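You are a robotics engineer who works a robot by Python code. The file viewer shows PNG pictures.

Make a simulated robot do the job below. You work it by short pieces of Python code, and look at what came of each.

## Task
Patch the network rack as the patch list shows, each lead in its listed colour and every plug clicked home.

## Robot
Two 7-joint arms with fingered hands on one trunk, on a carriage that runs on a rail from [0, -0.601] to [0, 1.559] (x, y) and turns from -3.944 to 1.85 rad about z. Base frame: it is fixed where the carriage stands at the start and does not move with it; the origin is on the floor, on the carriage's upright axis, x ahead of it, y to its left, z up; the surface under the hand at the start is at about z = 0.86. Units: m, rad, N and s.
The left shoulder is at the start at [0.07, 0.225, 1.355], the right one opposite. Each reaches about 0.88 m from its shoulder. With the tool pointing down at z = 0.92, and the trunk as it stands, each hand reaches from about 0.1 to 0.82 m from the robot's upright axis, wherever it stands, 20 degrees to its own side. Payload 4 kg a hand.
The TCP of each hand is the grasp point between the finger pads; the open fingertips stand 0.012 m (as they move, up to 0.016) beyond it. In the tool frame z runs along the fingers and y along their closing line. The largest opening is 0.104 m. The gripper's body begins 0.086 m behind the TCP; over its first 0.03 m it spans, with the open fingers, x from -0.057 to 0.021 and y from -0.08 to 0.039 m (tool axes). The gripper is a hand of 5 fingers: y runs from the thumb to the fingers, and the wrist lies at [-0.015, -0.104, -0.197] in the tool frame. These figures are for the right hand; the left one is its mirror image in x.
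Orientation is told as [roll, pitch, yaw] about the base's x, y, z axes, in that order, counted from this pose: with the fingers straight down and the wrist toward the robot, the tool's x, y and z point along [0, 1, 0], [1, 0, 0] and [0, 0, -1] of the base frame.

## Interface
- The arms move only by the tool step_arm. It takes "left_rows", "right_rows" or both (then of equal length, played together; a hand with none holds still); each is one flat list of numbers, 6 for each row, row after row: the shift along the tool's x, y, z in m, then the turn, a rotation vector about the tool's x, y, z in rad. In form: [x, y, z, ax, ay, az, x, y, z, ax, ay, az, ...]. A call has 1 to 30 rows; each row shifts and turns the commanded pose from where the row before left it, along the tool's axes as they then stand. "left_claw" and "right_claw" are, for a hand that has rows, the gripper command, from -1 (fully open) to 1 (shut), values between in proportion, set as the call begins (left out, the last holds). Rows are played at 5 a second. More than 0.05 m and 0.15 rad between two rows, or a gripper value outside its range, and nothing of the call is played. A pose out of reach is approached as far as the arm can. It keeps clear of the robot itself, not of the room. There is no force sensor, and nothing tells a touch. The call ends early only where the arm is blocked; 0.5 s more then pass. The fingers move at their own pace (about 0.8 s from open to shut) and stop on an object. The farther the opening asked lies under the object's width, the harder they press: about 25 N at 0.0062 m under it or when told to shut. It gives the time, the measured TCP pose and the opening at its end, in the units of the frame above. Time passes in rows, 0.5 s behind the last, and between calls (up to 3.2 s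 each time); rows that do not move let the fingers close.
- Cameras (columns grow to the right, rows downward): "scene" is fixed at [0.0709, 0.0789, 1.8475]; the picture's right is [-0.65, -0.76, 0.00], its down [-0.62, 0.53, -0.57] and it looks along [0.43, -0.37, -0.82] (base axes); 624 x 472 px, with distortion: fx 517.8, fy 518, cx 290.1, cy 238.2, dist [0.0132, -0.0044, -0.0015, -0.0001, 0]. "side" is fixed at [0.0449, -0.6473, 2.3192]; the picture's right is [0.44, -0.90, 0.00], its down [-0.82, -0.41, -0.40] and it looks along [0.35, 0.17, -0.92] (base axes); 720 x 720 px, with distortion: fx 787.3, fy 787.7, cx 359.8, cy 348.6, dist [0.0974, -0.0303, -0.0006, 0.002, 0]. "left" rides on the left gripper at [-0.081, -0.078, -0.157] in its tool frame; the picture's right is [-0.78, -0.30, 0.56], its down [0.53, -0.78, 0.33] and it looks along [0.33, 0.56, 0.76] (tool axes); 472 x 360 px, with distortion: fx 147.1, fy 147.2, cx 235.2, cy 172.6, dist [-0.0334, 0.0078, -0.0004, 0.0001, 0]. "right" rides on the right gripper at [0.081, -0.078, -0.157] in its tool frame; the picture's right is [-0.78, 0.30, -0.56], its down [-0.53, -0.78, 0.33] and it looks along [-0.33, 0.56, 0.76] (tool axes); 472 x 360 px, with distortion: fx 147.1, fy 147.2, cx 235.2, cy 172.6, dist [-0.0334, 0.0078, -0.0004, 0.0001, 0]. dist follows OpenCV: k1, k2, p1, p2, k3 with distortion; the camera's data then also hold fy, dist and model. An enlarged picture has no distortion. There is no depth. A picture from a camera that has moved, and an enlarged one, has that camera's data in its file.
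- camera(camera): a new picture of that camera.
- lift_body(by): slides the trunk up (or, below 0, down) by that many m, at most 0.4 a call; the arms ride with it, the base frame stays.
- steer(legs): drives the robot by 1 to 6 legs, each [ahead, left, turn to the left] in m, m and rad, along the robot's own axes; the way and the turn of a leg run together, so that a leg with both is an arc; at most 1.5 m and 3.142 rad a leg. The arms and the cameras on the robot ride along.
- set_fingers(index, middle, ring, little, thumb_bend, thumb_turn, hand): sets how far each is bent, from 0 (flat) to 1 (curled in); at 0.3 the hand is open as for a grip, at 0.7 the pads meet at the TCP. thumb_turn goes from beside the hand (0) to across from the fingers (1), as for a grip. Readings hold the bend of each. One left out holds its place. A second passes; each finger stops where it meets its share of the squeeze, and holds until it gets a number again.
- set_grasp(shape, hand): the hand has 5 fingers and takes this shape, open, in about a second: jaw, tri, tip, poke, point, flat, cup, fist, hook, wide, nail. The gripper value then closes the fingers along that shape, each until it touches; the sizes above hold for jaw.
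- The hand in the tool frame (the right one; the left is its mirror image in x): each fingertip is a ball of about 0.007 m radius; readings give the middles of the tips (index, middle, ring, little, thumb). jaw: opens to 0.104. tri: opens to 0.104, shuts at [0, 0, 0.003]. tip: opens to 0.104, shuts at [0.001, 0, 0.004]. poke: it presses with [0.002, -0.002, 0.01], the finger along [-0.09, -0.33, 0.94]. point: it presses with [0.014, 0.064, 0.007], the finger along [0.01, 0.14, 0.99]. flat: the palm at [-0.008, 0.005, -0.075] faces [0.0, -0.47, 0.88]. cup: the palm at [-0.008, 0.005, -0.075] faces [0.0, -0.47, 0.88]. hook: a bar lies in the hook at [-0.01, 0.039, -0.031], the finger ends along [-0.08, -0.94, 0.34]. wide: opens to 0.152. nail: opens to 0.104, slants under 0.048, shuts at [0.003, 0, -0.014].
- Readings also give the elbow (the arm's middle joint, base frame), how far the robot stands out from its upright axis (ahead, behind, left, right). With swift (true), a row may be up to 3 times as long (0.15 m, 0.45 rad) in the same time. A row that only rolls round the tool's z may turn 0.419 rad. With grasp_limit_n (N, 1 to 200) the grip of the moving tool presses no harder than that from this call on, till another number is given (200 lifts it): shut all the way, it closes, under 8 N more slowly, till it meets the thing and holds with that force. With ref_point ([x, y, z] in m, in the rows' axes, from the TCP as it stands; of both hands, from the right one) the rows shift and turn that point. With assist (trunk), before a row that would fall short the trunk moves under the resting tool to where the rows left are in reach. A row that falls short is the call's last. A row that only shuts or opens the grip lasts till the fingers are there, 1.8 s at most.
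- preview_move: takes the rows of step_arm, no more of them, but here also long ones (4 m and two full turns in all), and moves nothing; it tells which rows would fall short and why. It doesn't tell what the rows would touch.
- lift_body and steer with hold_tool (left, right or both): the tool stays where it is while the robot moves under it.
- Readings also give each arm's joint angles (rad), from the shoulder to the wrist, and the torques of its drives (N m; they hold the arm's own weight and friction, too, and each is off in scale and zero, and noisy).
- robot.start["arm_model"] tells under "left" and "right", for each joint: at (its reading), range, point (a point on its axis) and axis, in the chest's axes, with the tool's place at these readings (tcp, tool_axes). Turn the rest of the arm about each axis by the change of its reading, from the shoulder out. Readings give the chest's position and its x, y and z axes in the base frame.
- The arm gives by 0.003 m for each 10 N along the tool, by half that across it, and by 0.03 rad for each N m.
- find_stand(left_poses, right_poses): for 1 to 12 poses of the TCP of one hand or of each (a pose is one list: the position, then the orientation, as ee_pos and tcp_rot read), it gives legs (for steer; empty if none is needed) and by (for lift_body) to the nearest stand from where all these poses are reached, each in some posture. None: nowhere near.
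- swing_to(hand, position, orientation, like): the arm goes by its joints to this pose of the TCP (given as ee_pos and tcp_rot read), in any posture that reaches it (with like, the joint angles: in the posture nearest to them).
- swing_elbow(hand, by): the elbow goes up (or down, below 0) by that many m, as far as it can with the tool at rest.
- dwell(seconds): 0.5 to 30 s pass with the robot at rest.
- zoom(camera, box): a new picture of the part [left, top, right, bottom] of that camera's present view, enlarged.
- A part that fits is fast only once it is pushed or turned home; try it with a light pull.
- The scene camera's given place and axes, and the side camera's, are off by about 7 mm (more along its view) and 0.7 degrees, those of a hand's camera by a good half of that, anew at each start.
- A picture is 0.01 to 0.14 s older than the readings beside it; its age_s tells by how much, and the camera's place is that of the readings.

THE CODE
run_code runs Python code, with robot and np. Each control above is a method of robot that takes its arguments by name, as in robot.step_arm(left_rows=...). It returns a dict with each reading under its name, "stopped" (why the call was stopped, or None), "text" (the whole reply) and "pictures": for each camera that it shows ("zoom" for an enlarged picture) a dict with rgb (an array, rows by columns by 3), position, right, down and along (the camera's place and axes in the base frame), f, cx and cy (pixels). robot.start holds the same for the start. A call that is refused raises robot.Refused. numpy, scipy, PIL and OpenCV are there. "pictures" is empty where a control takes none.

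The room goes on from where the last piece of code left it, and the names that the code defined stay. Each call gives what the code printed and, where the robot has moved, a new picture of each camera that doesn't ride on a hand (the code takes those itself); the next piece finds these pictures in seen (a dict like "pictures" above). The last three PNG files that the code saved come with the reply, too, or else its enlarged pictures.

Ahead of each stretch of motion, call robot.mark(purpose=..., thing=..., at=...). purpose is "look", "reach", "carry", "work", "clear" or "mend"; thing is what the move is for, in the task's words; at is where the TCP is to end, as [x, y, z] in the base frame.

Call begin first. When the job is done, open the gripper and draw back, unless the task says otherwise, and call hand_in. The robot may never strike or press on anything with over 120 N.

Request:
begin()

```text
The code runs in /workdir/runs/start0.
clock: 0.0
left_ee_pos: [0.5903, -0.0973, 1.2309]
left_tcp_rot: [0.001, 0.0, 0.001]
left_finger_gap: 0.1034
left_shape: jaw
left_bend: [0.3, 0.3, 0.3, 0.3, 0.3, 0.97]
left_fingertips: [[-0.0063, 0.0574, 0.0027], [0.011, 0.0599, 0.0038], [0.0277, 0.0596, -0.0004], [0.0423, 0.0569, -0.0192], [0.0, -0.0587, 0.002]]
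left_joint angles: [1.553, 0.044, -1.326, 1.442, 0.885, -1.656, 1.286]
left_joint torques: [19.03, -0.64, 3.13, 1.27, -0.63, 0.12, 0.09]
left_elbow: [0.4118, 0.218, 1.3521]
right_ee_pos: [0.3614, -0.4322, 1.2848]
right_tcp_rot: [0.001, -0.001, 0.0]
right_finger_gap: 0.1036
right_shape: jaw
right_bend: [0.3, 0.3, 0.3, 0.3, 0.3, 0.97]
right_fingertips: [[0.0057, 0.0579, 0.0035], [-0.0107, 0.0585, 0.0042], [-0.0274, 0.0587, -0.0005], [-0.0429, 0.0574, -0.0186], [-0.0002, -0.0587, 0.0019]]
right_joint angles: [0.108, 1.103, 0.778, 2.265, 1.367, -1.962, 0.363]
right_joint torques: [5.71, 15.65, 5.95, -0.69, -0.28, 0.76, -0.02]
right_elbow: [0.0987, -0.5342, 1.2166]
trunk travel left (down, up): [-0.85, 0.09]
robot x, y, heading: [-0.0033, -0.002, -0.0]
stands out: [0.666, 0.228, 1.779, 0.821]
chest position: [-0.0001, 0.0006, 1.3547]
chest axes: [[1.0, 0.0, 0.0], [0.0, 1.0, 0.0], [0.0, 0.0, 1.0]]
at 0 s; pictures: scene, side
```

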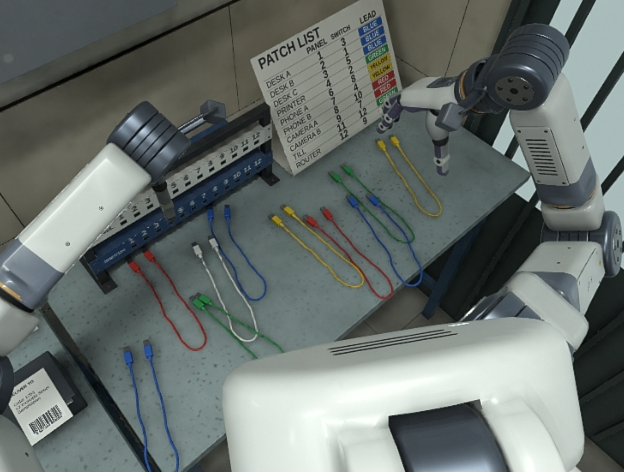

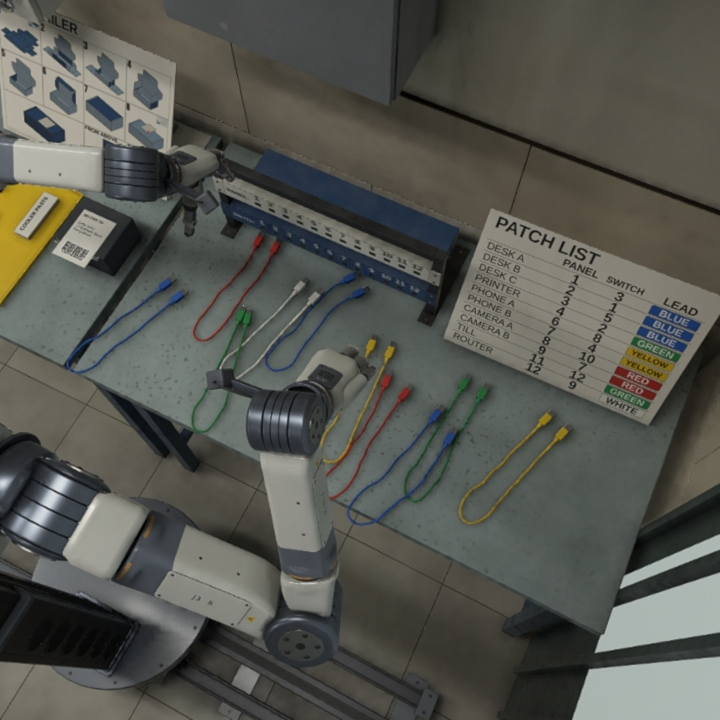

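```python
import json
from PIL import Image
print(robot.start.keys())
print(json.dumps(robot.start['arm_model'],default=str))
for k,v in robot.start['pictures'].items():
    print(k,{a:b for a,b in v.items() if a!='rgb'})
def sv(p,name):
    Image.fromarray(np.asarray(p['rgb']).astype(np.uint8)).save(name)
z=robot.zoom(camera='side',box=[440,190,720,470]); print(z['text']); sv(z['pictures']['zoom'],'z1.png')
print({a:b for a,b in z['pictures']['zoom'].items() if a!='rgb'})
z=robot.zoom(camera='side',box=[200,130,470,400]); sv(z['pictures']['zoom'],'z2.png')
z=robot.zoom(camera='scene',box=[70,100,300,300]); sv(z['pictures']['zoom'],'z3.png')
```

```text
dict_keys(['stopped', 'text', 'clock', 'left_ee_pos', 'left_tcp_rot', 'left_finger_gap', 'left_shape', 'left_bend', 'left_fingertips', 'left_joint angles', 'left_joint torques', 'left_elbow', 'right_ee_pos', 'right_tcp_rot', 'right_finger_gap', 'right_shape', 'right_bend', 'right_fingertips', 'right_joint angles', 'right_joint torques', 'right_elbow', 'trunk travel left (down, up)', 'robot x, y, heading', 'stands out', 'chest position', 'chest axes', 'pictures', 'arm_model'])
{"left": {"at": [1.55282, 0.04294, -1.32697, 1.44251, 0.88453, -1.65544, 1.28561], "range": [[-1.15192, 2.96706], [-0.40143, 2.56563], [-2.56563, 2.56563], [0.03491, 2.51327], [-2.86234, 2.86234], [-2.00713, 2.00713], [-3.00197, 3.00197]], "point": [[0.07, 0.155, 0.0], [0.07, 0.225, 0.0], [0.1718, 0.2294, -0.0018], [0.4105, 0.2202, -0.0013], [0.448, 0.1256, 0.022], [0.4857, -0.0824, 0.0734], [0.5188, -0.0824, 0.0295]], "axis": [[0.0, -1.0, 0.0], [0.0179, 0.0, 0.9998], [-0.9989, -0.043, 0.0179], [-0.007, -0.2412, -0.9705], [-0.1734, 0.9561, -0.2364], [-0.7663, -0.2817, -0.5774], [-0.6017, -0.0002, 0.7987]], "slides": [false, false, false, false, false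, false, false], "tcp": [0.5901, -0.0974, -0.1239], "tool_axes": [[-0.0004, 1.0, -0.0001], [1.0, 0.0004, -0.0002], [-0.0002, -0.0001, -1.0]]}, "right": {"at": [0.10786, 1.1027, 0.77754, 2.26544, 1.36694, -1.96123, 0.36268], "range": [[-1.15192, 2.96706], [-0.40143, 2.56563], [-2.56563, 2.56563], [0.03491, 2.51327], [-2.86234, 2.86234], [-2.00713, 2.00713], [-3.00197, 3.00197]], "point": [[0.07, -0.155, 0.0], [0.07, -0.225, 0.0], [0.0749, -0.316, -0.0458], [0.0993, -0.5348, -0.1386], [0.1555, -0.5189, -0.0521], [0.2559, -0.4476, 0.1273], [0.289, -0.4476, 0.0834]], "axis": [[0.0, -1.0, 0.0], [-0.9942, 0.0, -0.1077], [0.0486, -0.8924, -0.4487], [-0.766, -0.3216, 0.5567], [0.4614, 0.328, 0.8243], [0.2833, -0.935, 0.2135], [0.6018, 0.0, -0.7986]], "slides": [false, false, false, false, false, false, false], "tcp": [0.3603, -0.4325, -0.07], "tool_axes": [[0.0, 1.0, 0.0001], [1.0, 0.0, 0.0], [0.0, 0.0001, -1.0]]}}
scene {'position': array([0.0709, 0.0789, 1.8475]), 'right': array([-0.6492, -0.7606,  0.    ]), 'down': array([-0.6245,  0.533 , -0.571 ]), 'along': array([ 0.4343, -0.3706, -0.821 ]), 'f': 517.8, 'cx': 290.1, 'cy': 238.2, 'fy': 518.0, 'dist': array([ 0.0132, -0.0044, -0.0015, -0.0001,  0.    ]), 'model': 'radial', 'age_s': 0.024}
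right {'position': array([ 0.2826, -0.3518,  1.4419]), 'right': array([ 0.2954, -0.7762,  0.5569]), 'down': array([-0.7774, -0.5342, -0.3322]), 'along': array([ 0.5554, -0.3348, -0.7612]), 'f': 147.1, 'cx': 235.2, 'cy': 172.6, 'fy': 147.2, 'dist': array([-0.0334,  0.0078, -0.0004,  0.0001,  0.    ]), 'model': 'radial', 'age_s': 0.056}
left {'position': array([ 0.5123, -0.181 ,  1.3875]), 'right': array([-0.2957, -0.776 , -0.5571]), 'down': array([-0.7771,  0.5346, -0.332 ]), 'along': array([ 0.5555,  0.3349, -0.7611]), 'f': 147.1, 'cx': 235.2, 'cy': 172.6, 'fy': 147.2, 'dist': array([-0.0334,  0.0078, -0.0004,  0.0001,  0.    ]), 'model': 'radial', 'age_s': 0.034}
side {'position': array([ 0.0449, -0.6473,  2.3192]), 'right': array([ 0.4419, -0.897 ,  0.    ]), 'down': array([-0.8241, -0.406 , -0.395 ]), 'along': array([ 0.3544,  0.1746, -0.9187]), 'f': 787.3, 'cx': 359.8, 'cy': 348.6, 'fy': 787.7, 'dist': array([ 0.0974, -0.0303, -0.0006,  0.002 ,  0.    ]), 'model': 'radial', 'age_s': 0.051}
2.58 times; it has an f, cx and cy of its own
{'position': array([ 0.0449, -0.6473,  2.3192]), 'right': array([ 0.4419, -0.897 ,  0.    ]), 'down': array([-0.8241, -0.406 , -0.395 ]), 'along': array([ 0.3544,  0.1746, -0.9187]), 'f': 2035.0, 'cx': -199.1, 'cy': 407.3, 'age_s': 0.051}
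at 0 s; pictures: z1.png, z2.png, z3.png
```

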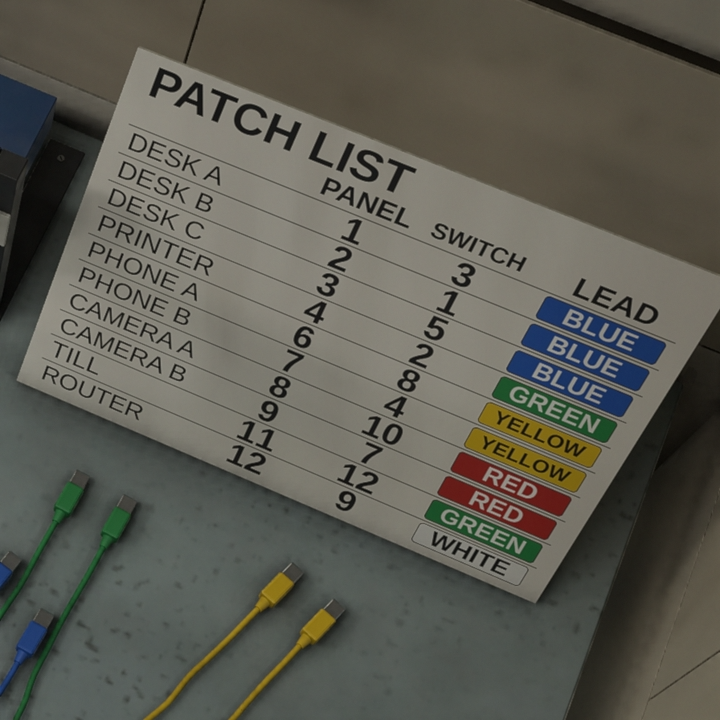

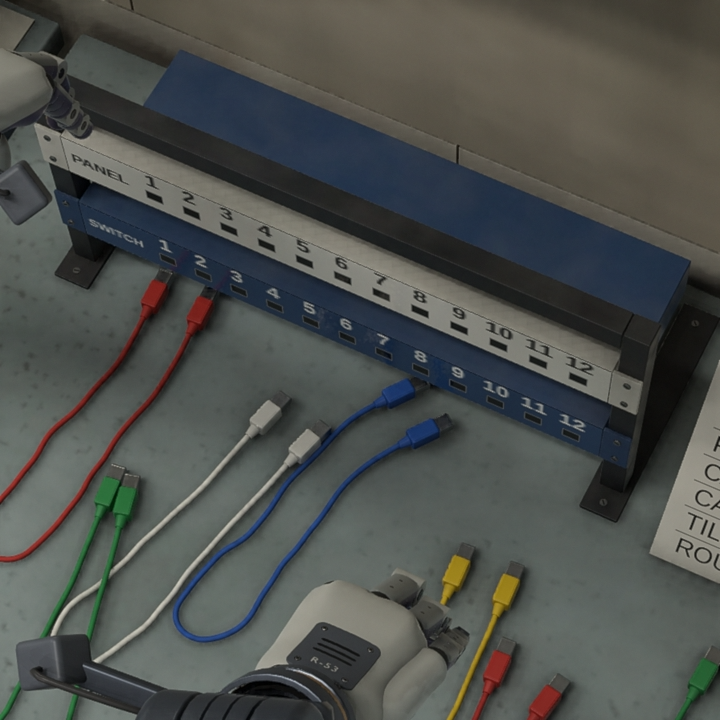

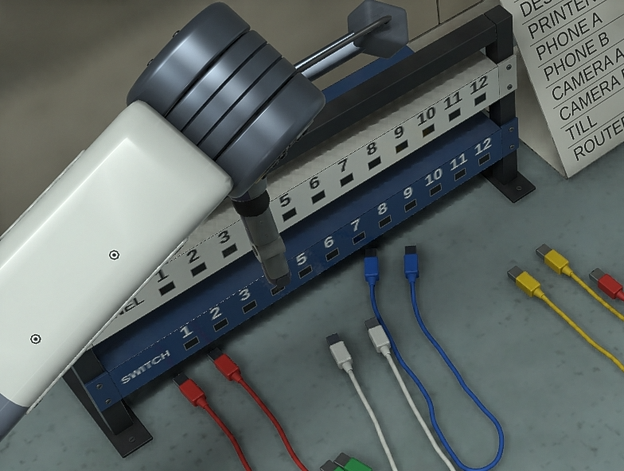

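```python
Z={}
def zm(cam,box,name):
    z=robot.zoom(camera=cam,box=box); p=z['pictures']['zoom']; sv(p,name+'.png'); Z[name]=p; return p
zm('side',[240,180,360,300],'sa')
zm('side',[340,215,460,335],'sb')
zm('scene',[180,125,284,203],'ca')
```

```text
at 0 s; pictures: sa.png, sb.png, ca.png
```

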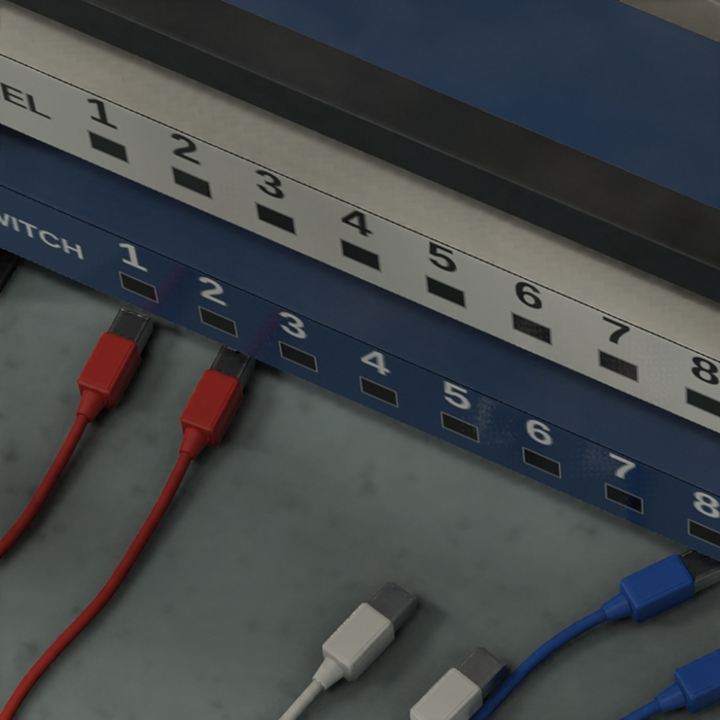

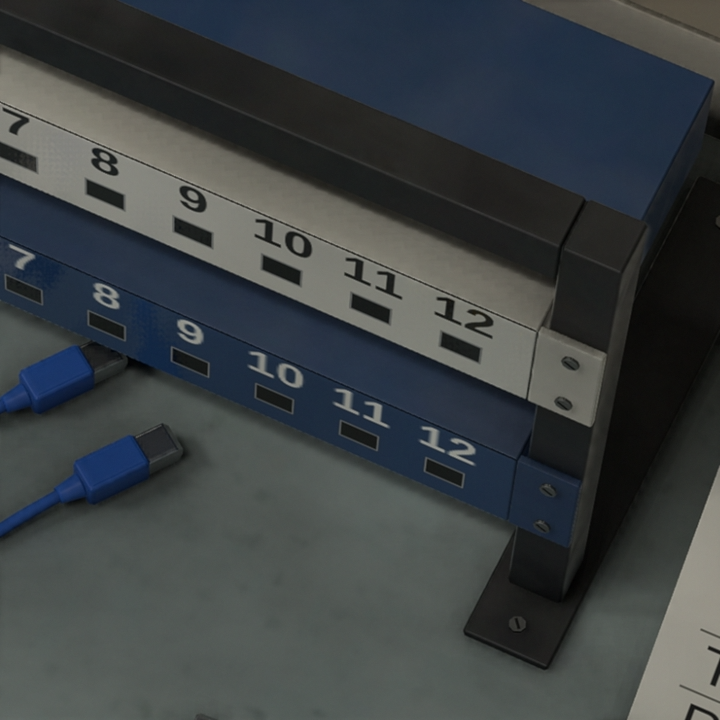

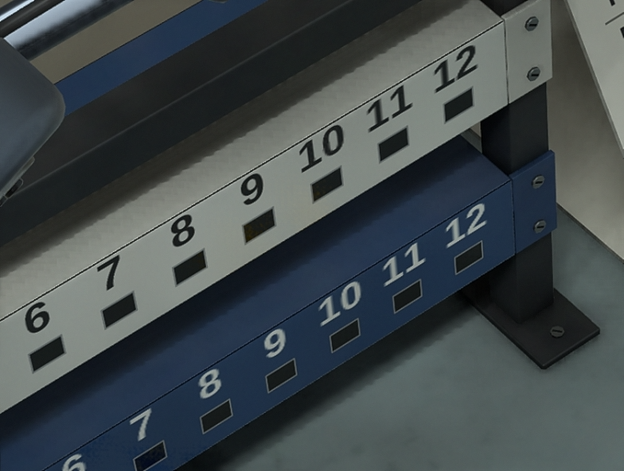

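```python
zm('scene',[175,190,279,268],'cb')
zm('side',[450,360,590,500],'sc')
a=robot.camera(camera='left')['pictures']['left'];b=robot.camera(camera='right')['pictures']['right']
Image.fromarray(np.hstack([a['rgb'],b['rgb']]).astype(np.uint8)).resize((472*3,540)).save('h.png')
```

```text
at 0 s; pictures: cb.png, sc.png, h.png
```

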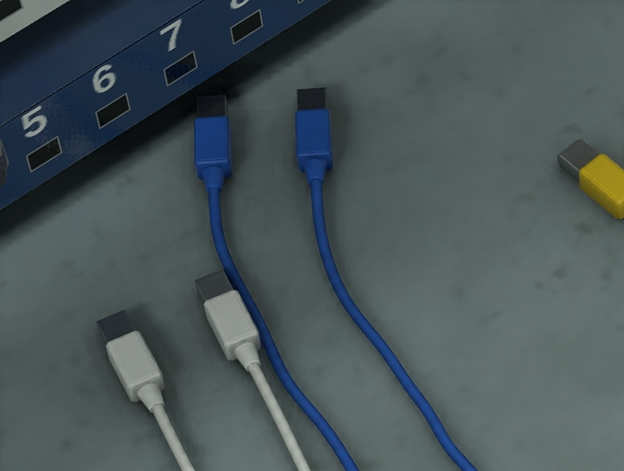

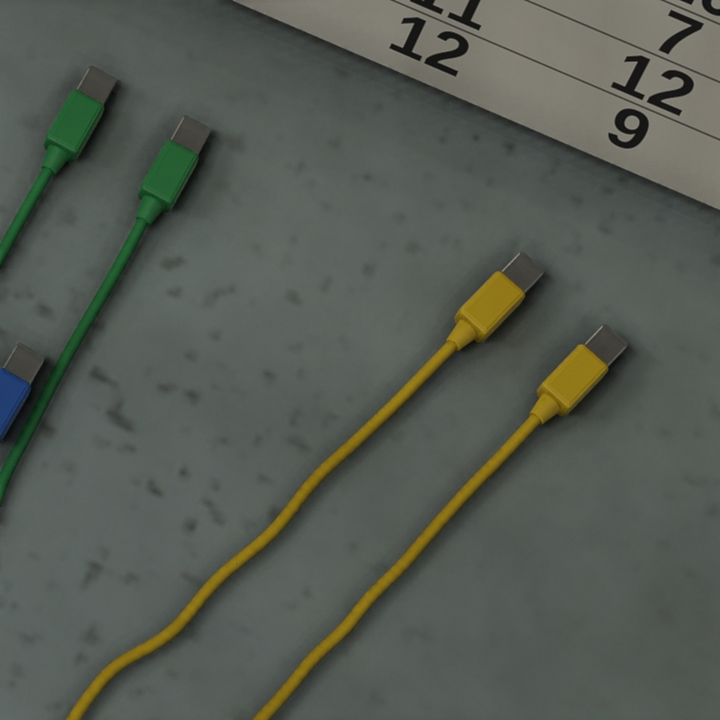

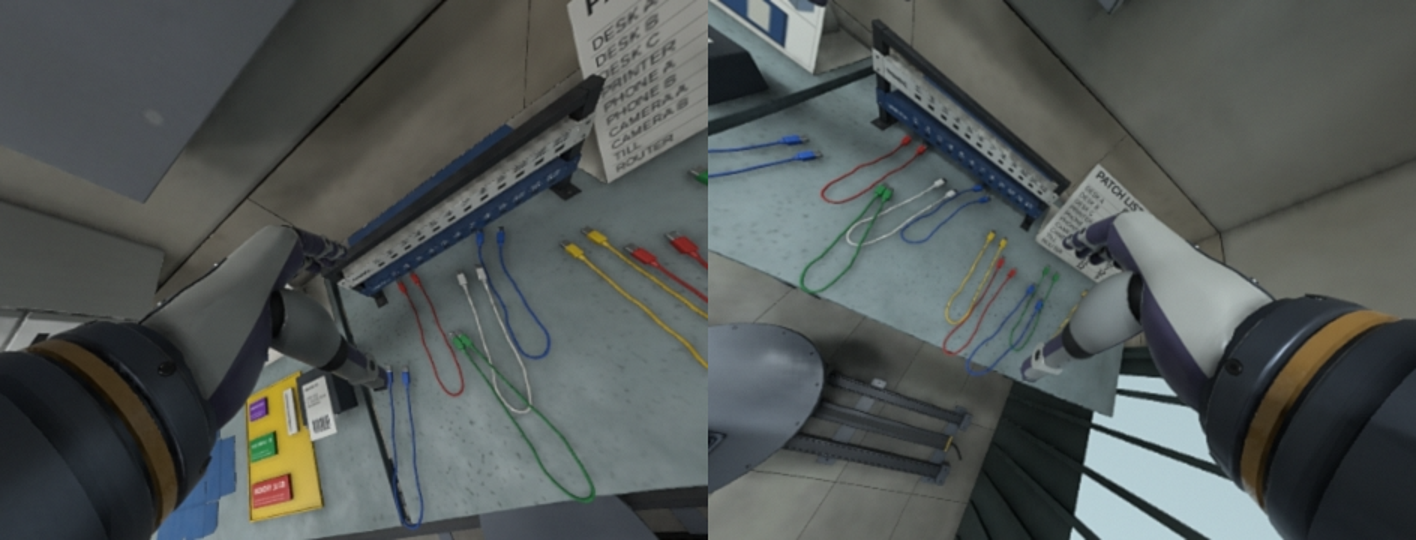

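```python
import cv2
from scipy.spatial.transform import Rotation as Rot
from scipy.optimize import least_squares
np.set_printoptions(precision=4,suppress=True,linewidth=160)
def camR(p):
    R=np.array([p['right'],p['down'],p['along']],float).T
    U,_,Vt=np.linalg.svd(R); return U@Vt
def ray0(p,u,v):
    f=p['f'];fy=p.get('fy',f)
    if 'dist' in p:
        K=np.array([[f,0,p['cx']],[0,fy,p['cy']],[0,0,1]],float)
        x,y=cv2.undistortPointsIter(np.array([[[u,v]]],float),K,np.array(p['dist'],float),None,None,(3,50,1e-9))[0,0]
    else: x,y=(u-p['cx'])/f,(v-p['cy'])/fy
    d=camR(p)@np.array([x,y,1.]); return np.array(p['position'],float),d/np.linalg.norm(d)
def tri(rays):
    A=np.zeros((3,3));b=np.zeros(3)
    for o,d in rays:
        M=np.eye(3)-np.outer(d,d);A+=M;b+=M@o
    x=np.linalg.solve(A,b)
    return x,[np.linalg.norm((np.eye(3)-np.outer(d,d))@(x-o)) for o,d in rays]
for n,a,b in [('P12',(461,347),(458,105)),('P8',(105,194),(190,267)),('S12',(444,472),(468,257)),('S8',(107,325),(216,416)),('screw',(517,624),(557,332))]:
    print(n,tri([ray0(Z['sb'],*a),ray0(Z['ca'],*b)]))
print(tri([ray0(Z['sb'],*(110,466)),ray0(Z['cb'],*(313,132))]))
print(tri([ray0(Z['sa'],*(357,636)),ray0(Z['cb'],*(133,360))]))
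for k in Z: print(k,Z[k]['f'],Z[k]['cx'],Z[k]['cy'],Z[k]['rgb'].shape)
```

```text
P12 (array([ 0.7565, -0.4192,  0.9995]), [np.float64(0.013418346553166361), np.float64(0.013418346553166219)])
P8 (array([ 0.7548, -0.2933,  1.0011]), [np.float64(0.012562739899196323), np.float64(0.012562739899196566)])
S12 (array([ 0.7567, -0.4194,  0.9142]), [np.float64(0.014162968527885154), np.float64(0.01416296852788554)])
S8 (array([ 0.7557, -0.2937,  0.9149]), [np.float64(0.013285137985408549), np.float64(0.01328513798540866)])
screw (array([ 0.7475, -0.4563,  0.8488]), [np.float64(0.014780385909678988), np.float64(0.014780385909678926)])
(array([ 0.7359, -0.3049,  0.8571]), [np.float64(0.014357444169134514), np.float64(0.014357444169134382)])
(array([ 0.6942, -0.1878,  0.8562]), [np.float64(0.01314120683849373), np.float64(0.013141206838493676)])
sa 4732.6 718.9 1009.6 (720, 720, 3)
sb 4732.6 118.8 800.8 (720, 720, 3)
ca 3109.2 660.4 680.2 (471, 624, 3)
cb 3109.2 690.6 290.4 (471, 624, 3)
sc 4071.3 -461.3 -58.7 (720, 720, 3)
at 0 s; pictures: none, as the robot has not moved
```

```python
import time
for i in range(2):
  for h in ['left','right']:
    r=robot.camera(camera=h); p=r['pictures'][h]
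    print(h,p['position'],p['right'],p['along'],[k for k in r.keys()])
print(r['text'])
zm('side',[140,130,260,250],'lh_s')
zm('scene',[360,70,490,190],'rh_c')
zm('right',[200,120,380,280],'rh_r')
```

```text
left [ 0.5123 -0.181   1.3875] [-0.2957 -0.776  -0.5571] [ 0.5555  0.3349 -0.7611] ['stopped', 'text', 'taken', 'pictures']
right [ 0.2826 -0.3518  1.4419] [ 0.2954 -0.7762  0.5569] [ 0.5554 -0.3348 -0.7612] ['stopped', 'text', 'taken', 'pictures']
left [ 0.5123 -0.181   1.3875] [-0.2957 -0.776  -0.5571] [ 0.5555  0.3349 -0.7611] ['stopped', 'text', 'taken', 'pictures']
right [ 0.2826 -0.3518  1.4419] [ 0.2954 -0.7762  0.5569] [ 0.5554 -0.3348 -0.7612] ['stopped', 'text', 'taken', 'pictures']
taken
at 0 s; pictures: lh_s.png, rh_c.png, rh_r.png
```

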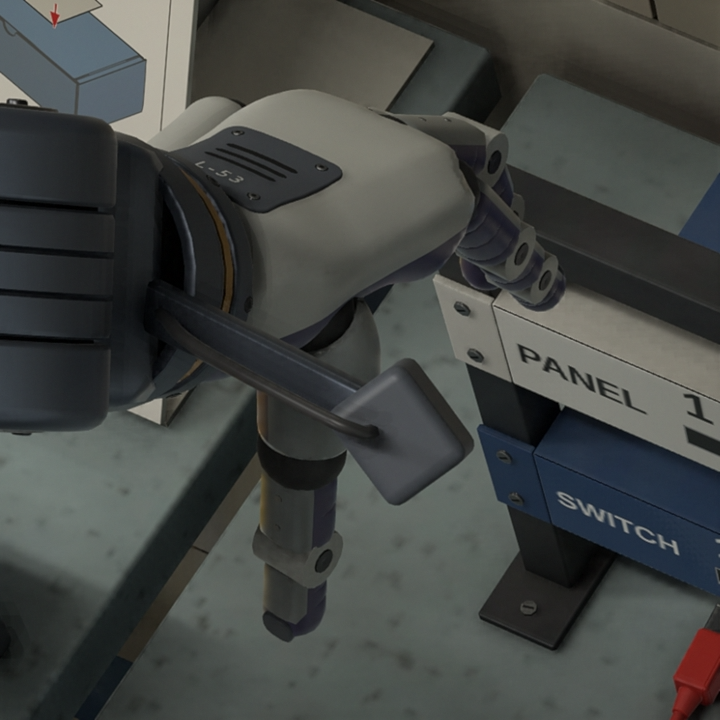

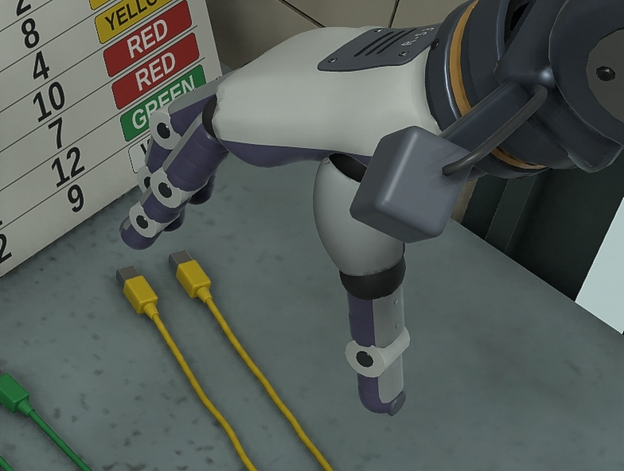

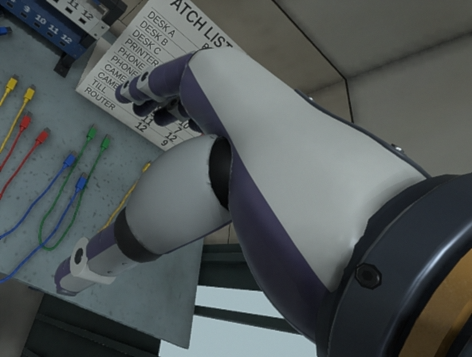

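```python
def up(name,s=2):
    im=Image.fromarray(np.asarray(Z[name]['rgb']).astype(np.uint8)); im.resize((im.width*s,im.height*s),Image.BICUBIC).save(name+'.png')
zm('left',[215,70,415,222],'l1');up('l1')
zm('right',[90,10,290,162],'r1');up('r1')
zm('right',[130,130,290,252],'r2');up('r2')
```

```text
at 0 s; pictures: l1.png, r1.png, r2.png
```

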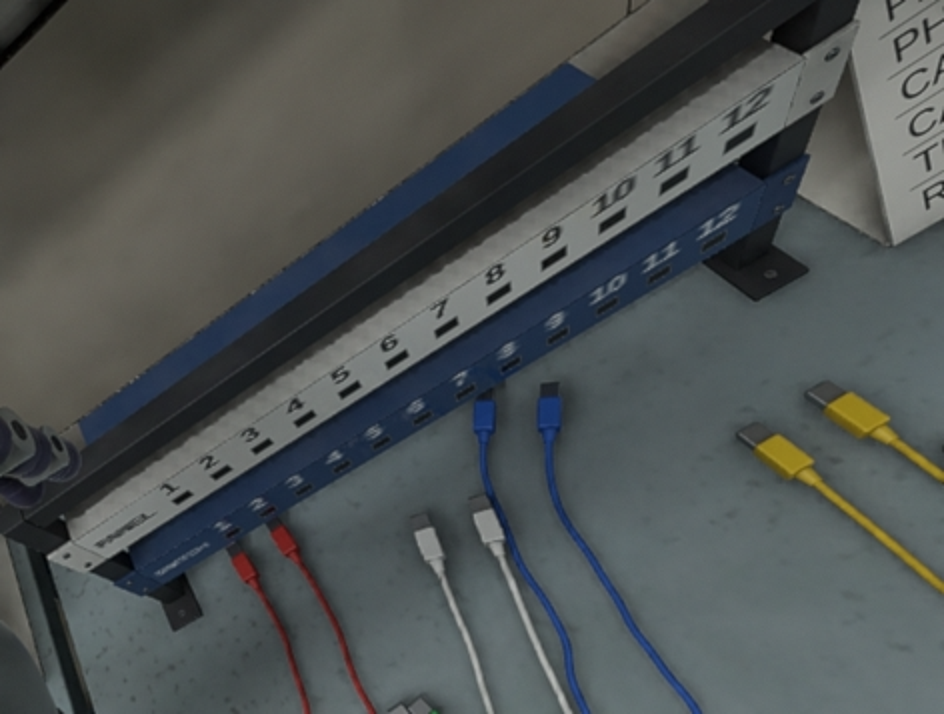

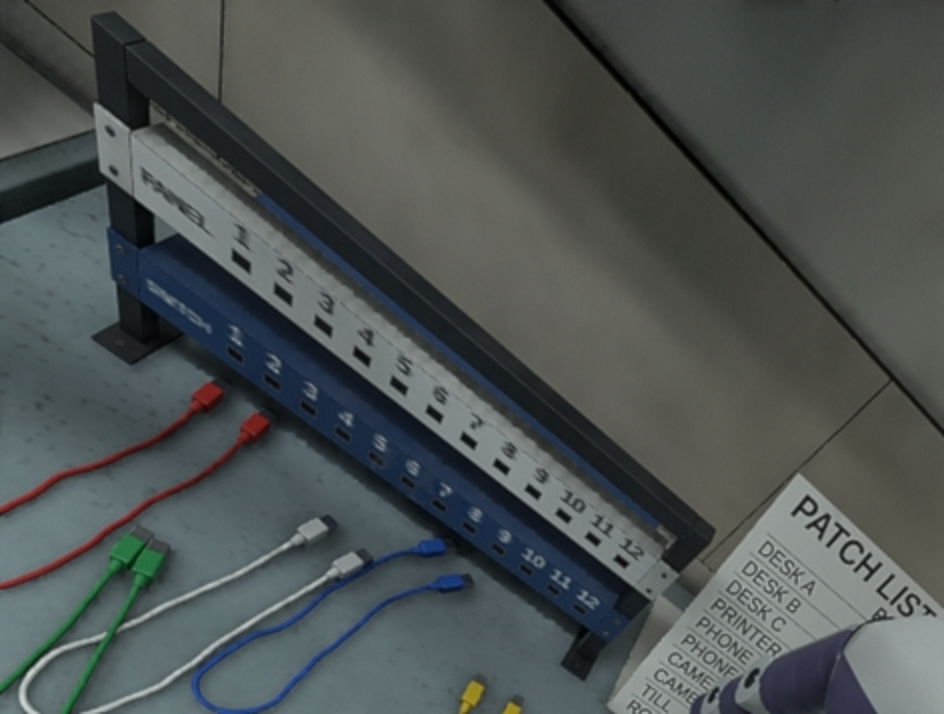

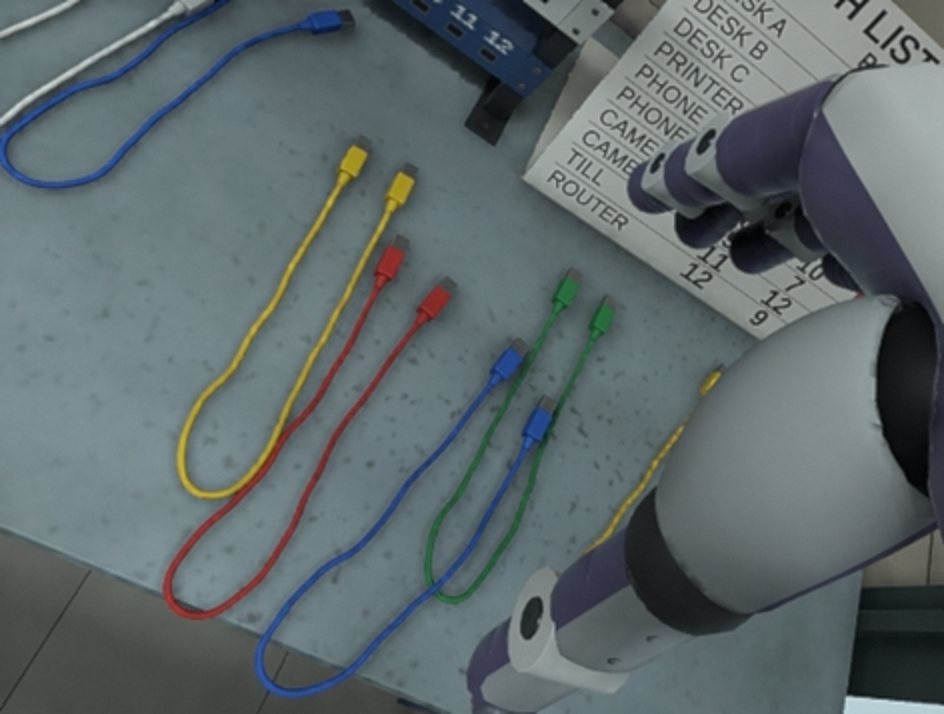

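```python
CAMOF={'sa':'side','sb':'side','sc':'side','lh_s':'side','ca':'scene','cb':'scene','rh_c':'scene','l1':'left','r1':'right','r2':'right','rh_r':'right'}
R0=np.array([[0,1,0],[1,0,0],[0,0,-1.]]).T
def rpy2R(rpy): return Rot.from_euler('xyz',rpy).as_matrix()@R0
def R2rpy(R): return Rot.from_matrix(R@R0.T).as_euler('xyz')
CE={c:np.zeros(6) for c in ['scene','side','left','right']}
def campose(p,cam,ce=None):
    e=(CE if ce is None else ce)[cam]; R=p.get('_R')
    if R is None: R=camR(p); p['_R']=R
    return R@Rot.from_rotvec(e[3:]).as_matrix(), np.array(p['position'],float)+R@e[:3]
def proj(p,cam,X,ce=None):
    R,t=campose(p,cam,ce); X=np.asarray(X,float); q=(X-t)@R
    x=q[...,0]/q[...,2];y=q[...,1]/q[...,2]
    if 'dist' in p:
        k1,k2,p1,p2,k3=p['dist'];r2=x*x+y*y;k=1+k1*r2+k2*r2**2+k3*r2**3
        x,y=x*k+2*p1*x*y+p2*(r2+2*x*x),y*k+p1*(r2+2*y*y)+2*p2*x*y
    return np.stack([p['f']*x+p['cx'],p.get('fy',p['f'])*y+p['cy']],-1)
def ray(p,cam,u,v):
    o,d=ray0(p,u,v); R,t=campose(p,cam); return t,R@(camR(p).T@d)
def onz(p,cam,u,v,z):
    o,d=ray(p,cam,u,v); return o+d*(z-o[2])/d[2]
OBS=[]  # (pic,cam,id,u,v,sigma_px)
def ob(name,d,s=1,sig=1.0):
    for k,(u,v) in d.items(): OBS.append([Z[name],CAMOF[name],k,(u+.5)/s-.5,(v+.5)/s-.5,sig])
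def L(pre,start,pts): return {f'{pre}{start+i}':p for i,p in enumerate(pts)}
ob('l1',{**L('P',1,[(182,497),(221,472),(261,446),(304,418),(349,389),(396,359),(446,326),(498,293),(553,257),(612,218),(674,180),(740,139)]),'S1':(233,531),'S2':(268,511),'S5':(380,444),**L('S',7,[(464,391),(509,365),(557,336),(607,306),(659,274),(713,242)]),'scR':(770,273),'scL':(181,613)},2,0.6)
ob('r1',{**L('P',1,[(241,261),(284,294),(323,326),(362,356),(399,385),(435,413),(469,439),(502,466),(533,491),(564,516),(594,539),(622,562)]),**L('S',1,[(235,354),(272,382),(308,408),(343,433),(375,458),(408,482),(440,505),(469,528),(498,550),(526,570),(554,590),(580,609)]),'scL':(120,343),'scR':(580,663)},2,0.6)
ob('sa',{**L('P',1,[(108,146),(191,182),(275,218),(361,255),(446,291),(531,328),(617,365)]),**L('S',1,[(139,287),(218,321),(298,356),(378,391),(460,426),(542,462),(624,498)])})
ob('sb',{**L('P',8,[(105,194),(193,232),(281,269),(371,308),(461,347)]),**L('S',7,[(24,290),(107,325),(190,361),(274,398),(359,435),(444,472)]),'scR':(517,624)})
ob('lh_s',{'scL':(528,607)})
ob('ca',{**L('P',6,[(47,353),(118,310),(190,267),(259,226),(327,185),(394,144),(458,105)]),**L('S',7,[(150,457),(216,416),(281,375),(344,335),(407,296),(468,257)]),'scR':(557,332)})
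zm('scene',[90,195,194,273],'cc');CAMOF['cc']='scene'
zm('scene',[260,150,420,270],'cd');CAMOF['cd']='scene'
zm('side',[330,320,490,480],'sd');CAMOF['sd']='side'
```

```text
at 0 s; pictures: cc.png, cd.png, sd.png
```

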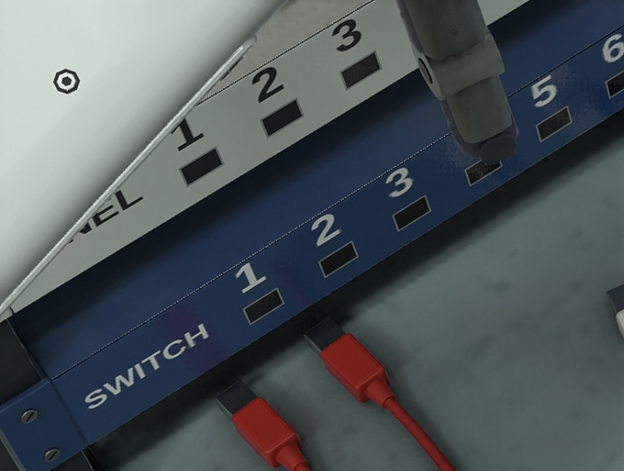

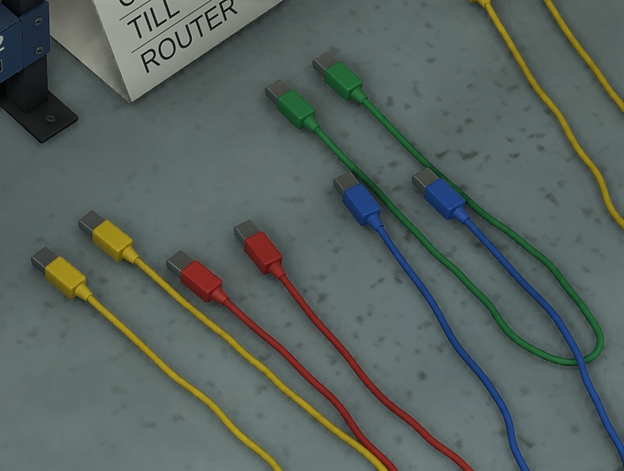

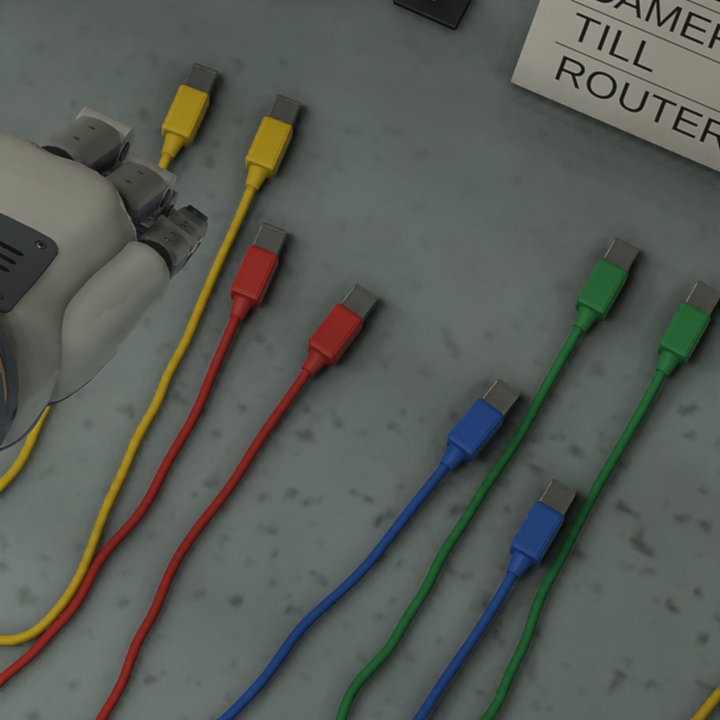

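```python
ob('cc',{'P1':(201,166),'P2':(281,117),'P3':(361,69),'S1':(263,306),'S2':(338,259),'S3':(411,212),'S5':(553,123),'R1':(265,428),'R2':(353,366)})
ob('sd',dict(Y1=(186,115),Y2=(270,146),R3=(255,277),R4=(336,333),B5=(476,429),B6=(538,534),G3=(602,287),G4=(685,331)),1,1.5)
ob('cd',dict(Y1=(65,276),Y2=(112,240),R3=(200,281),R4=(263,252),B5=(360,203),B6=(444,197),G3=(295,108),G4=(343,80)),1,1.5)
ob('r2',dict(Y1=(353,161),Y2=(400,189),R3=(390,262),R4=(435,302),B5=(508,363),B6=(538,423),G3=(566,292),G4=(603,317),B4=(325,22)),2,0.8)
ob('l1',dict(Y1=(782,456),Y2=(857,414),B3=(485,415),B4=(549,412),W1=(429,544),W2=(487,526),R1=(243,566),R2=(283,541)),2,0.8)
ob('r1',dict(R1=(207,397),R2=(255,427),W1=(314,531),W2=(348,564),B3=(430,547),B4=(451,583)),2,0.8)
ob('sa',dict(R1=(109,369),R2=(211,407),W1=(358,641),B3=(657,588)),1,2)
ob('sb',dict(B3=(56,379),B4=(111,470)),1,2)
ob('cb',dict(B3=(212,144),B4=(313,137),W1=(135,365),W2=(231,323)),1,2)
ob('sc',dict(Y3=(490,306),Y4=(573,378),G3=(75,125),G4=(169,175)),1,2)
ob('rh_c',dict(Y3=(140,294),Y4=(192,277)),1,1.5)
S=robot.start
def tips(r,h): return np.array(r[h+'_ee_pos'])+np.array(r[h+'_fingertips'])@rpy2R(r[h+'_tcp_rot']).T
KN={'lt0':tips(S,'left')[4],'li0':tips(S,'left')[0],'rt0':tips(S,'right')[4],'ri0':tips(S,'right')[0]}
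ob('lh_s',{'lt0':(295,612),'li0':(545,289)},1,7)
ob('cc',{'lt0':(485,132)},1,7)
ob('rh_c',{'rt0':(383,396),'ri0':(137,234)},1,5)
ob('rh_r',{'rt0':(68,280),'ri0':(124,94)},1,3)
PT={}
RK=np.array([0.755,-0.073,0.,0.0315,0.92,1.005])  # x,y of port1, yaw, pitch, zS, zP
ZP=0.866
def port(k,rk=None):
    rk=RK if rk is None else rk; n=int(k[1:])-1
    return np.array([rk[0]+np.sin(rk[2])*rk[3]*n,rk[1]-np.cos(rk[2])*rk[3]*n,rk[4] if k[0]=='S' else rk[5]])
def isport(k): return k[0] in 'SP' and k[1:].isdigit()
def isplug(k): return k[0] in 'RGBYW' and k[1:].isdigit()
def bundle(verbose=True):
    global RK,ZP
    free=sorted({o[2] for o in OBS if not isport(o[2]) and o[2] not in KN})
    for k in free:
        if k not in PT: PT[k]=tri([ray(o[0],o[1],o[3],o[4]) for o in OBS if o[2]==k])[0]
    cams=list(CE)
    pics=[]
    for o in OBS:
        if o[1] in('left','right'):
            key=(o[1],)+tuple(np.round(o[0]['position'],4))
            if key not in pics: pics.append(key)
    x0=np.concatenate([CE[c] for c in cams]+[RK,[ZP]]+[PT[k] for k in free]+[np.zeros(6*len(pics))])
    groups={}
    for o in OBS: groups.setdefault(id(o[0]),[]).append(o)
    def unpack(x):
        ce={c:x[6*i:6*i+6] for i,c in enumerate(cams)}
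        return ce,x[24:30],x[30],{k:x[31+3*i:34+3*i] for i,k in enumerate(free)},x[31+3*len(free):].reshape(-1,6)
    def res(x,det=False):
        ce,rk,zp,pt,pe=unpack(x); r=[];D=[]
        for g in groups.values():
            p,cam=g[0][0],g[0][1]
            X=np.array([port(o[2],rk) if isport(o[2]) else KN[o[2]] if o[2] in KN else pt[o[2]] for o in g])
            c2=ce
            if cam in('left','right'):
                c2={cam:ce[cam]+pe[pics.index((cam,)+tuple(np.round(p['position'],4)))]}
            e=proj(p,cam,X,c2)-np.array([[o[3],o[4]] for o in g])
            r.append((e/np.array([o[5] for o in g])[:,None]).ravel()); D.append((cam,[o[2] for o in g],e))
        if det: return D
        for c in cams:
            s=1 if c in('scene','side') else 0.6
            r.append(ce[c][:3]/(np.array([.005,.005,.008])*s)); r.append(ce[c][3:]/(0.009*s))
        r.append([(pt[k][2]-zp)/0.0005 for k in free if isplug(k)])
        r.append((pe/np.array([.0005]*3+[.001]*3)).ravel())
        return np.concatenate(r)
    s=least_squares(res,x0,loss='soft_l1',x_scale=0.001,f_scale=2)
    ce,rk,zp,pt,pe=unpack(s.x); CE.update(ce); RK=rk.copy(); ZP=zp; PT.update(pt)
    cov=np.linalg.inv(s.jac.T@s.jac); sd=np.sqrt(np.diag(cov))
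    print('cost',s.cost,len(s.fun));print('RK',RK,'ZP',ZP,'sd',sd[24:31])
    for c in cams: print(c,CE[c])
    if verbose:
        for cam,ks,e in res(s.x,True): print(cam,len(ks),'rms %.2f'%np.sqrt((e**2).mean()),{k:np.round(x,1).tolist() for k,x in zip(ks,e) if np.abs(x).max()>2.5})
bundle()
for k in PT: print(k,PT[k])
```

```text
cost 40.962612033376104 374
RK [ 0.7381 -0.0748  0.0018  0.0309  0.9301  1.0148] ZP 0.8685397832125447 sd [0.0023 0.0014 0.0028 0.0002 0.0037 0.0032 0.004 ]
scene [ 0.0069 -0.0059 -0.0088 -0.0138  0.0092  0.0001]
side [ 0.0002 -0.0038  0.0102  0.0034 -0.0053 -0.0038]
left [-0.0012 -0.0034 -0.001   0.0026  0.0056 -0.0017]
right [ 0.0006  0.0002  0.0016 -0.0025  0.0043 -0.0017]
left 31 rms 0.35 {}
right 32 rms 0.37 {}
side 18 rms 0.51 {}
side 14 rms 0.47 {}
side 3 rms 3.64 {'lt0': [1.9, -5.8], 'li0': [-6.4, 1.2]}
scene 14 rms 0.40 {}
scene 10 rms 1.14 {'lt0': [1.4, -4.6]}
side 8 rms 0.60 {}
scene 8 rms 0.55 {}
right 9 rms 0.31 {}
scene 4 rms 0.86 {}
side 4 rms 0.58 {}
scene 4 rms 2.46 {'ri0': [6.3, 1.1]}
right 2 rms 2.10 {'rt0': [1.1, -2.8], 'ri0': [-0.8, 2.8]}
B3 [ 0.7425 -0.2696  0.8686]
B4 [ 0.7197 -0.3024  0.8685]
B5 [ 0.5499 -0.5528  0.8685]
B6 [ 0.5192 -0.5954  0.8685]
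G3 [ 0.6327 -0.5753  0.8685]
G4 [ 0.6302 -0.6153  0.8685]
R1 [ 0.7349 -0.0567  0.8686]
R2 [ 0.7373 -0.096   0.8685]
R3 [ 0.5705 -0.4377  0.8684]
R4 [ 0.5622 -0.4808  0.8685]
W1 [ 0.6782 -0.187   0.8685]
W2 [ 0.6699 -0.2254  0.8685]
Y1 [ 0.6261 -0.3771  0.8685]
Y2 [ 0.6286 -0.4172  0.8686]
Y3 [ 0.6351 -0.7424  0.8686]
Y4 [ 0.6229 -0.78    0.8686]
scL [0.7291 0.0129 0.8649]
scR [ 0.7291 -0.4509  0.8664]
at 0 s; pictures: none, as the robot has not moved
```

```python
def ortho(pics,xr=(0.30,0.82),yr=(-0.86,0.2),z=0.864,res=0.0008,grid=True):
    xs=np.arange(xr[1],xr[0],-res); ys=np.arange(yr[1],yr[0],-res)
    X=np.stack(list(np.meshgrid(xs,ys,indexing='ij'))+[np.full((len(xs),len(ys)),z)],-1)
    out=np.zeros(X.shape,np.uint8)
    for p,cam in pics:
        uv=proj(p,cam,X).astype(np.float32); im=np.asarray(p['rgb']).astype(np.uint8)
        w=cv2.remap(im,uv[...,0],uv[...,1],cv2.INTER_CUBIC)
        m=(uv[...,0]>0)&(uv[...,0]<im.shape[1]-1)&(uv[...,1]>0)&(uv[...,1]<im.shape[0]-1)
        out[m]=w[m]
    out=np.clip(out.astype(float)*1.35,0,255).astype(np.uint8)
    if grid:
        for x in np.arange(np.ceil(xr[0]*20)/20,xr[1],0.05):
            r=int((xr[1]-x)/res); cv2.line(out,(0,r),(8,r),(255,255,0),1); cv2.putText(out,'%.2f'%x,(10,r+4),0,0.38,(255,255,0),1)
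        for y in np.arange(np.ceil(yr[0]*20)/20,yr[1],0.05):
            c=int((yr[1]-y)/res); cv2.line(out,(c,0),(c,8),(255,255,0),1); cv2.putText(out,'%.2f'%y,(c-18,20),0,0.38,(255,255,0),1)
    return out
def tiles(cam,xr,yr,n=2,m=1,z=0.864):
    base=robot.camera(camera=cam)['pictures'][cam]; out=[(base,cam)]
    H,W=base['rgb'].shape[:2]
    ys=np.linspace(yr[0],yr[1],n+1); xs=np.linspace(xr[0],xr[1],m+1)
    for i in range(n):
      for j in range(m):
        uv=proj(base,cam,[[x,y,z] for x in xs[j:j+2] for y in ys[i:i+2]])
        a=uv.min(0);b=uv.max(0)
        box=[int(max(0,a[0])),int(max(0,a[1])),int(min(W,b[0]+1)),int(min(H,b[1]+1))]
        if box[2]-box[0]>20 and box[3]-box[1]>20: out.append((robot.zoom(camera=cam,box=box)['pictures']['zoom'],cam))
    return out
def save(a,n): Image.fromarray(a).save(n)
save(ortho(tiles('side',(0.3,0.82),(-0.86,0.2),4,2)),'o1.png')
save(ortho(tiles('scene',(0.3,0.82),(-0.86,0.2),4,2)),'o2.png')
```

```text
at 0 s; pictures: o1.png, o2.png
```

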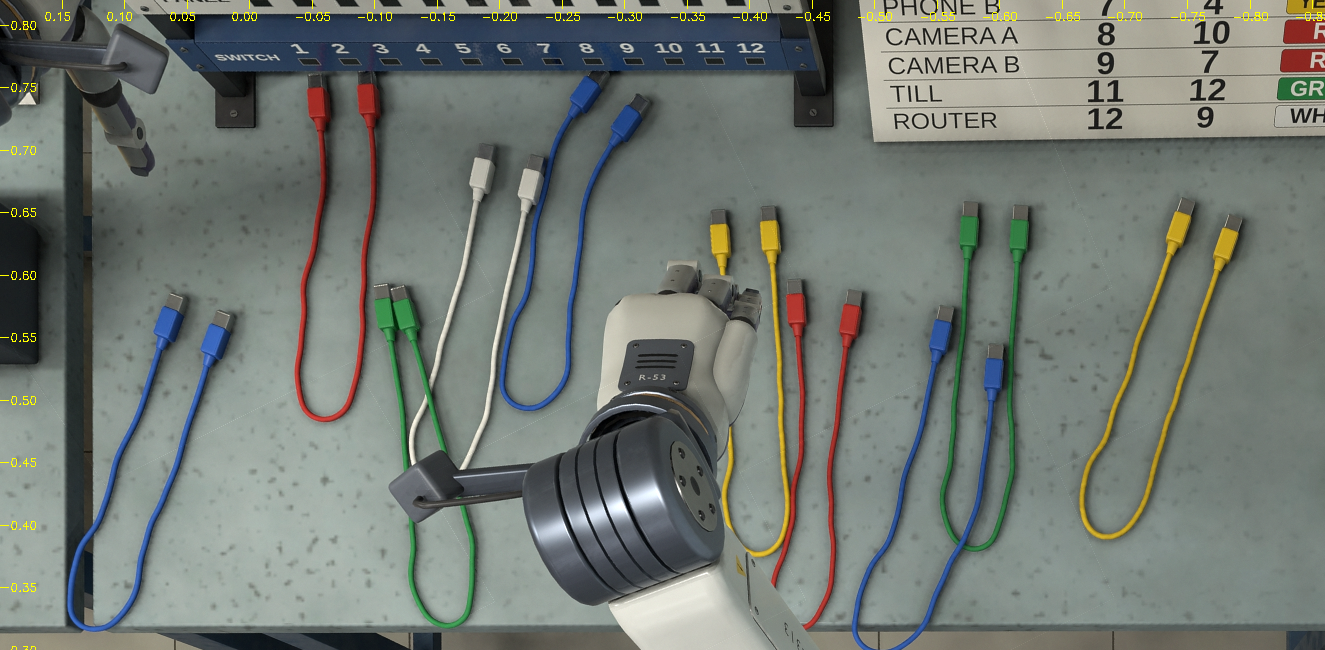

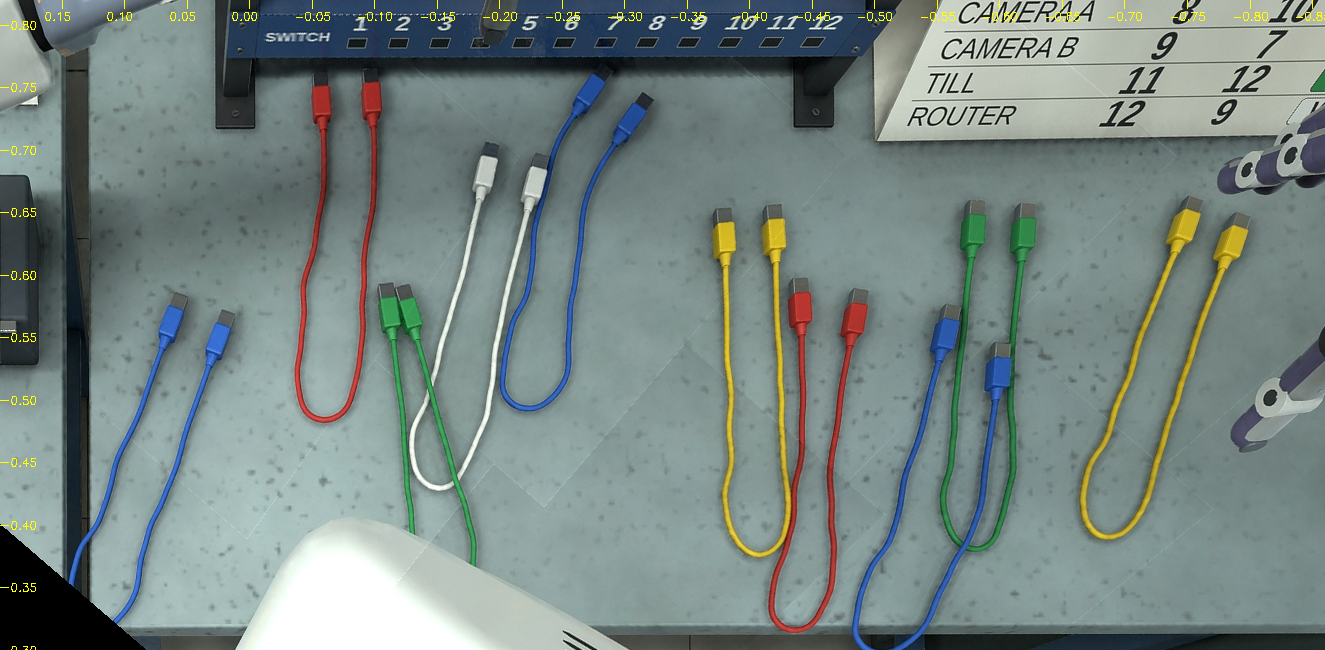

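```python
BASE={c:robot.camera(camera=c)['pictures'][c] for c in ['scene','side']}
def zat(cam,X,mag=6,base=None):
    b=base if base is not None else (BASE[cam] if cam in BASE else robot.camera(camera=cam)['pictures'][cam])
    H,W=b['rgb'].shape[:2]; u,v=proj(b,cam,X); w,h=W/mag,H/mag
    l=float(np.clip(u-w/2,0,W-w));t=float(np.clip(v-h/2,0,H-h))
    return robot.zoom(camera=cam,box=[round(l),round(t),round(l+w),round(t+h)])['pictures']['zoom']
def crop(p,cam,X,half,out=460,gain=1.4,segs=(),pts=()):
    u,v=proj(p,cam,X); s=out/(2*half)
    M=np.array([[s,0,-s*(u-half)],[0,s,-s*(v-half)]])
    im=cv2.warpAffine(np.asarray(p['rgb']).astype(np.uint8),M,(out,out),flags=cv2.INTER_CUBIC)
    im=(255*np.clip(im/255*gain,0,1)**0.85).astype(np.uint8)
    T=lambda q: tuple(int(round(c*16)) for c in (M@np.r_[proj(p,cam,q),1]))
    for a,b,*c in segs: cv2.line(im,T(a),T(b),c[0] if c else (255,0,255),1,cv2.LINE_AA,4)
    for a,*c in pts: cv2.circle(im,T(a),32,c[0] if c else (0,255,255),-1,cv2.LINE_AA,4)
    return im
pa=zat('side',PT['Y1']);pb=zat('scene',PT['Y1']);pl=zat('left',PT['Y1'])
pc=zat('side',port('S10'));pd=zat('scene',port('S10'))
save(np.vstack([np.hstack([crop(pa,'side',PT['Y1'],75),crop(pb,'scene',PT['Y1'],65),crop(pl,'left',PT['Y1'],65)]),np.hstack([crop(pc,'side',port('S10'),40),crop(pd,'scene',port('S10'),40),crop(pd,'scene',port('P10'),40)])]),'a.png')
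```

```text
at 0 s; pictures: a.png
```

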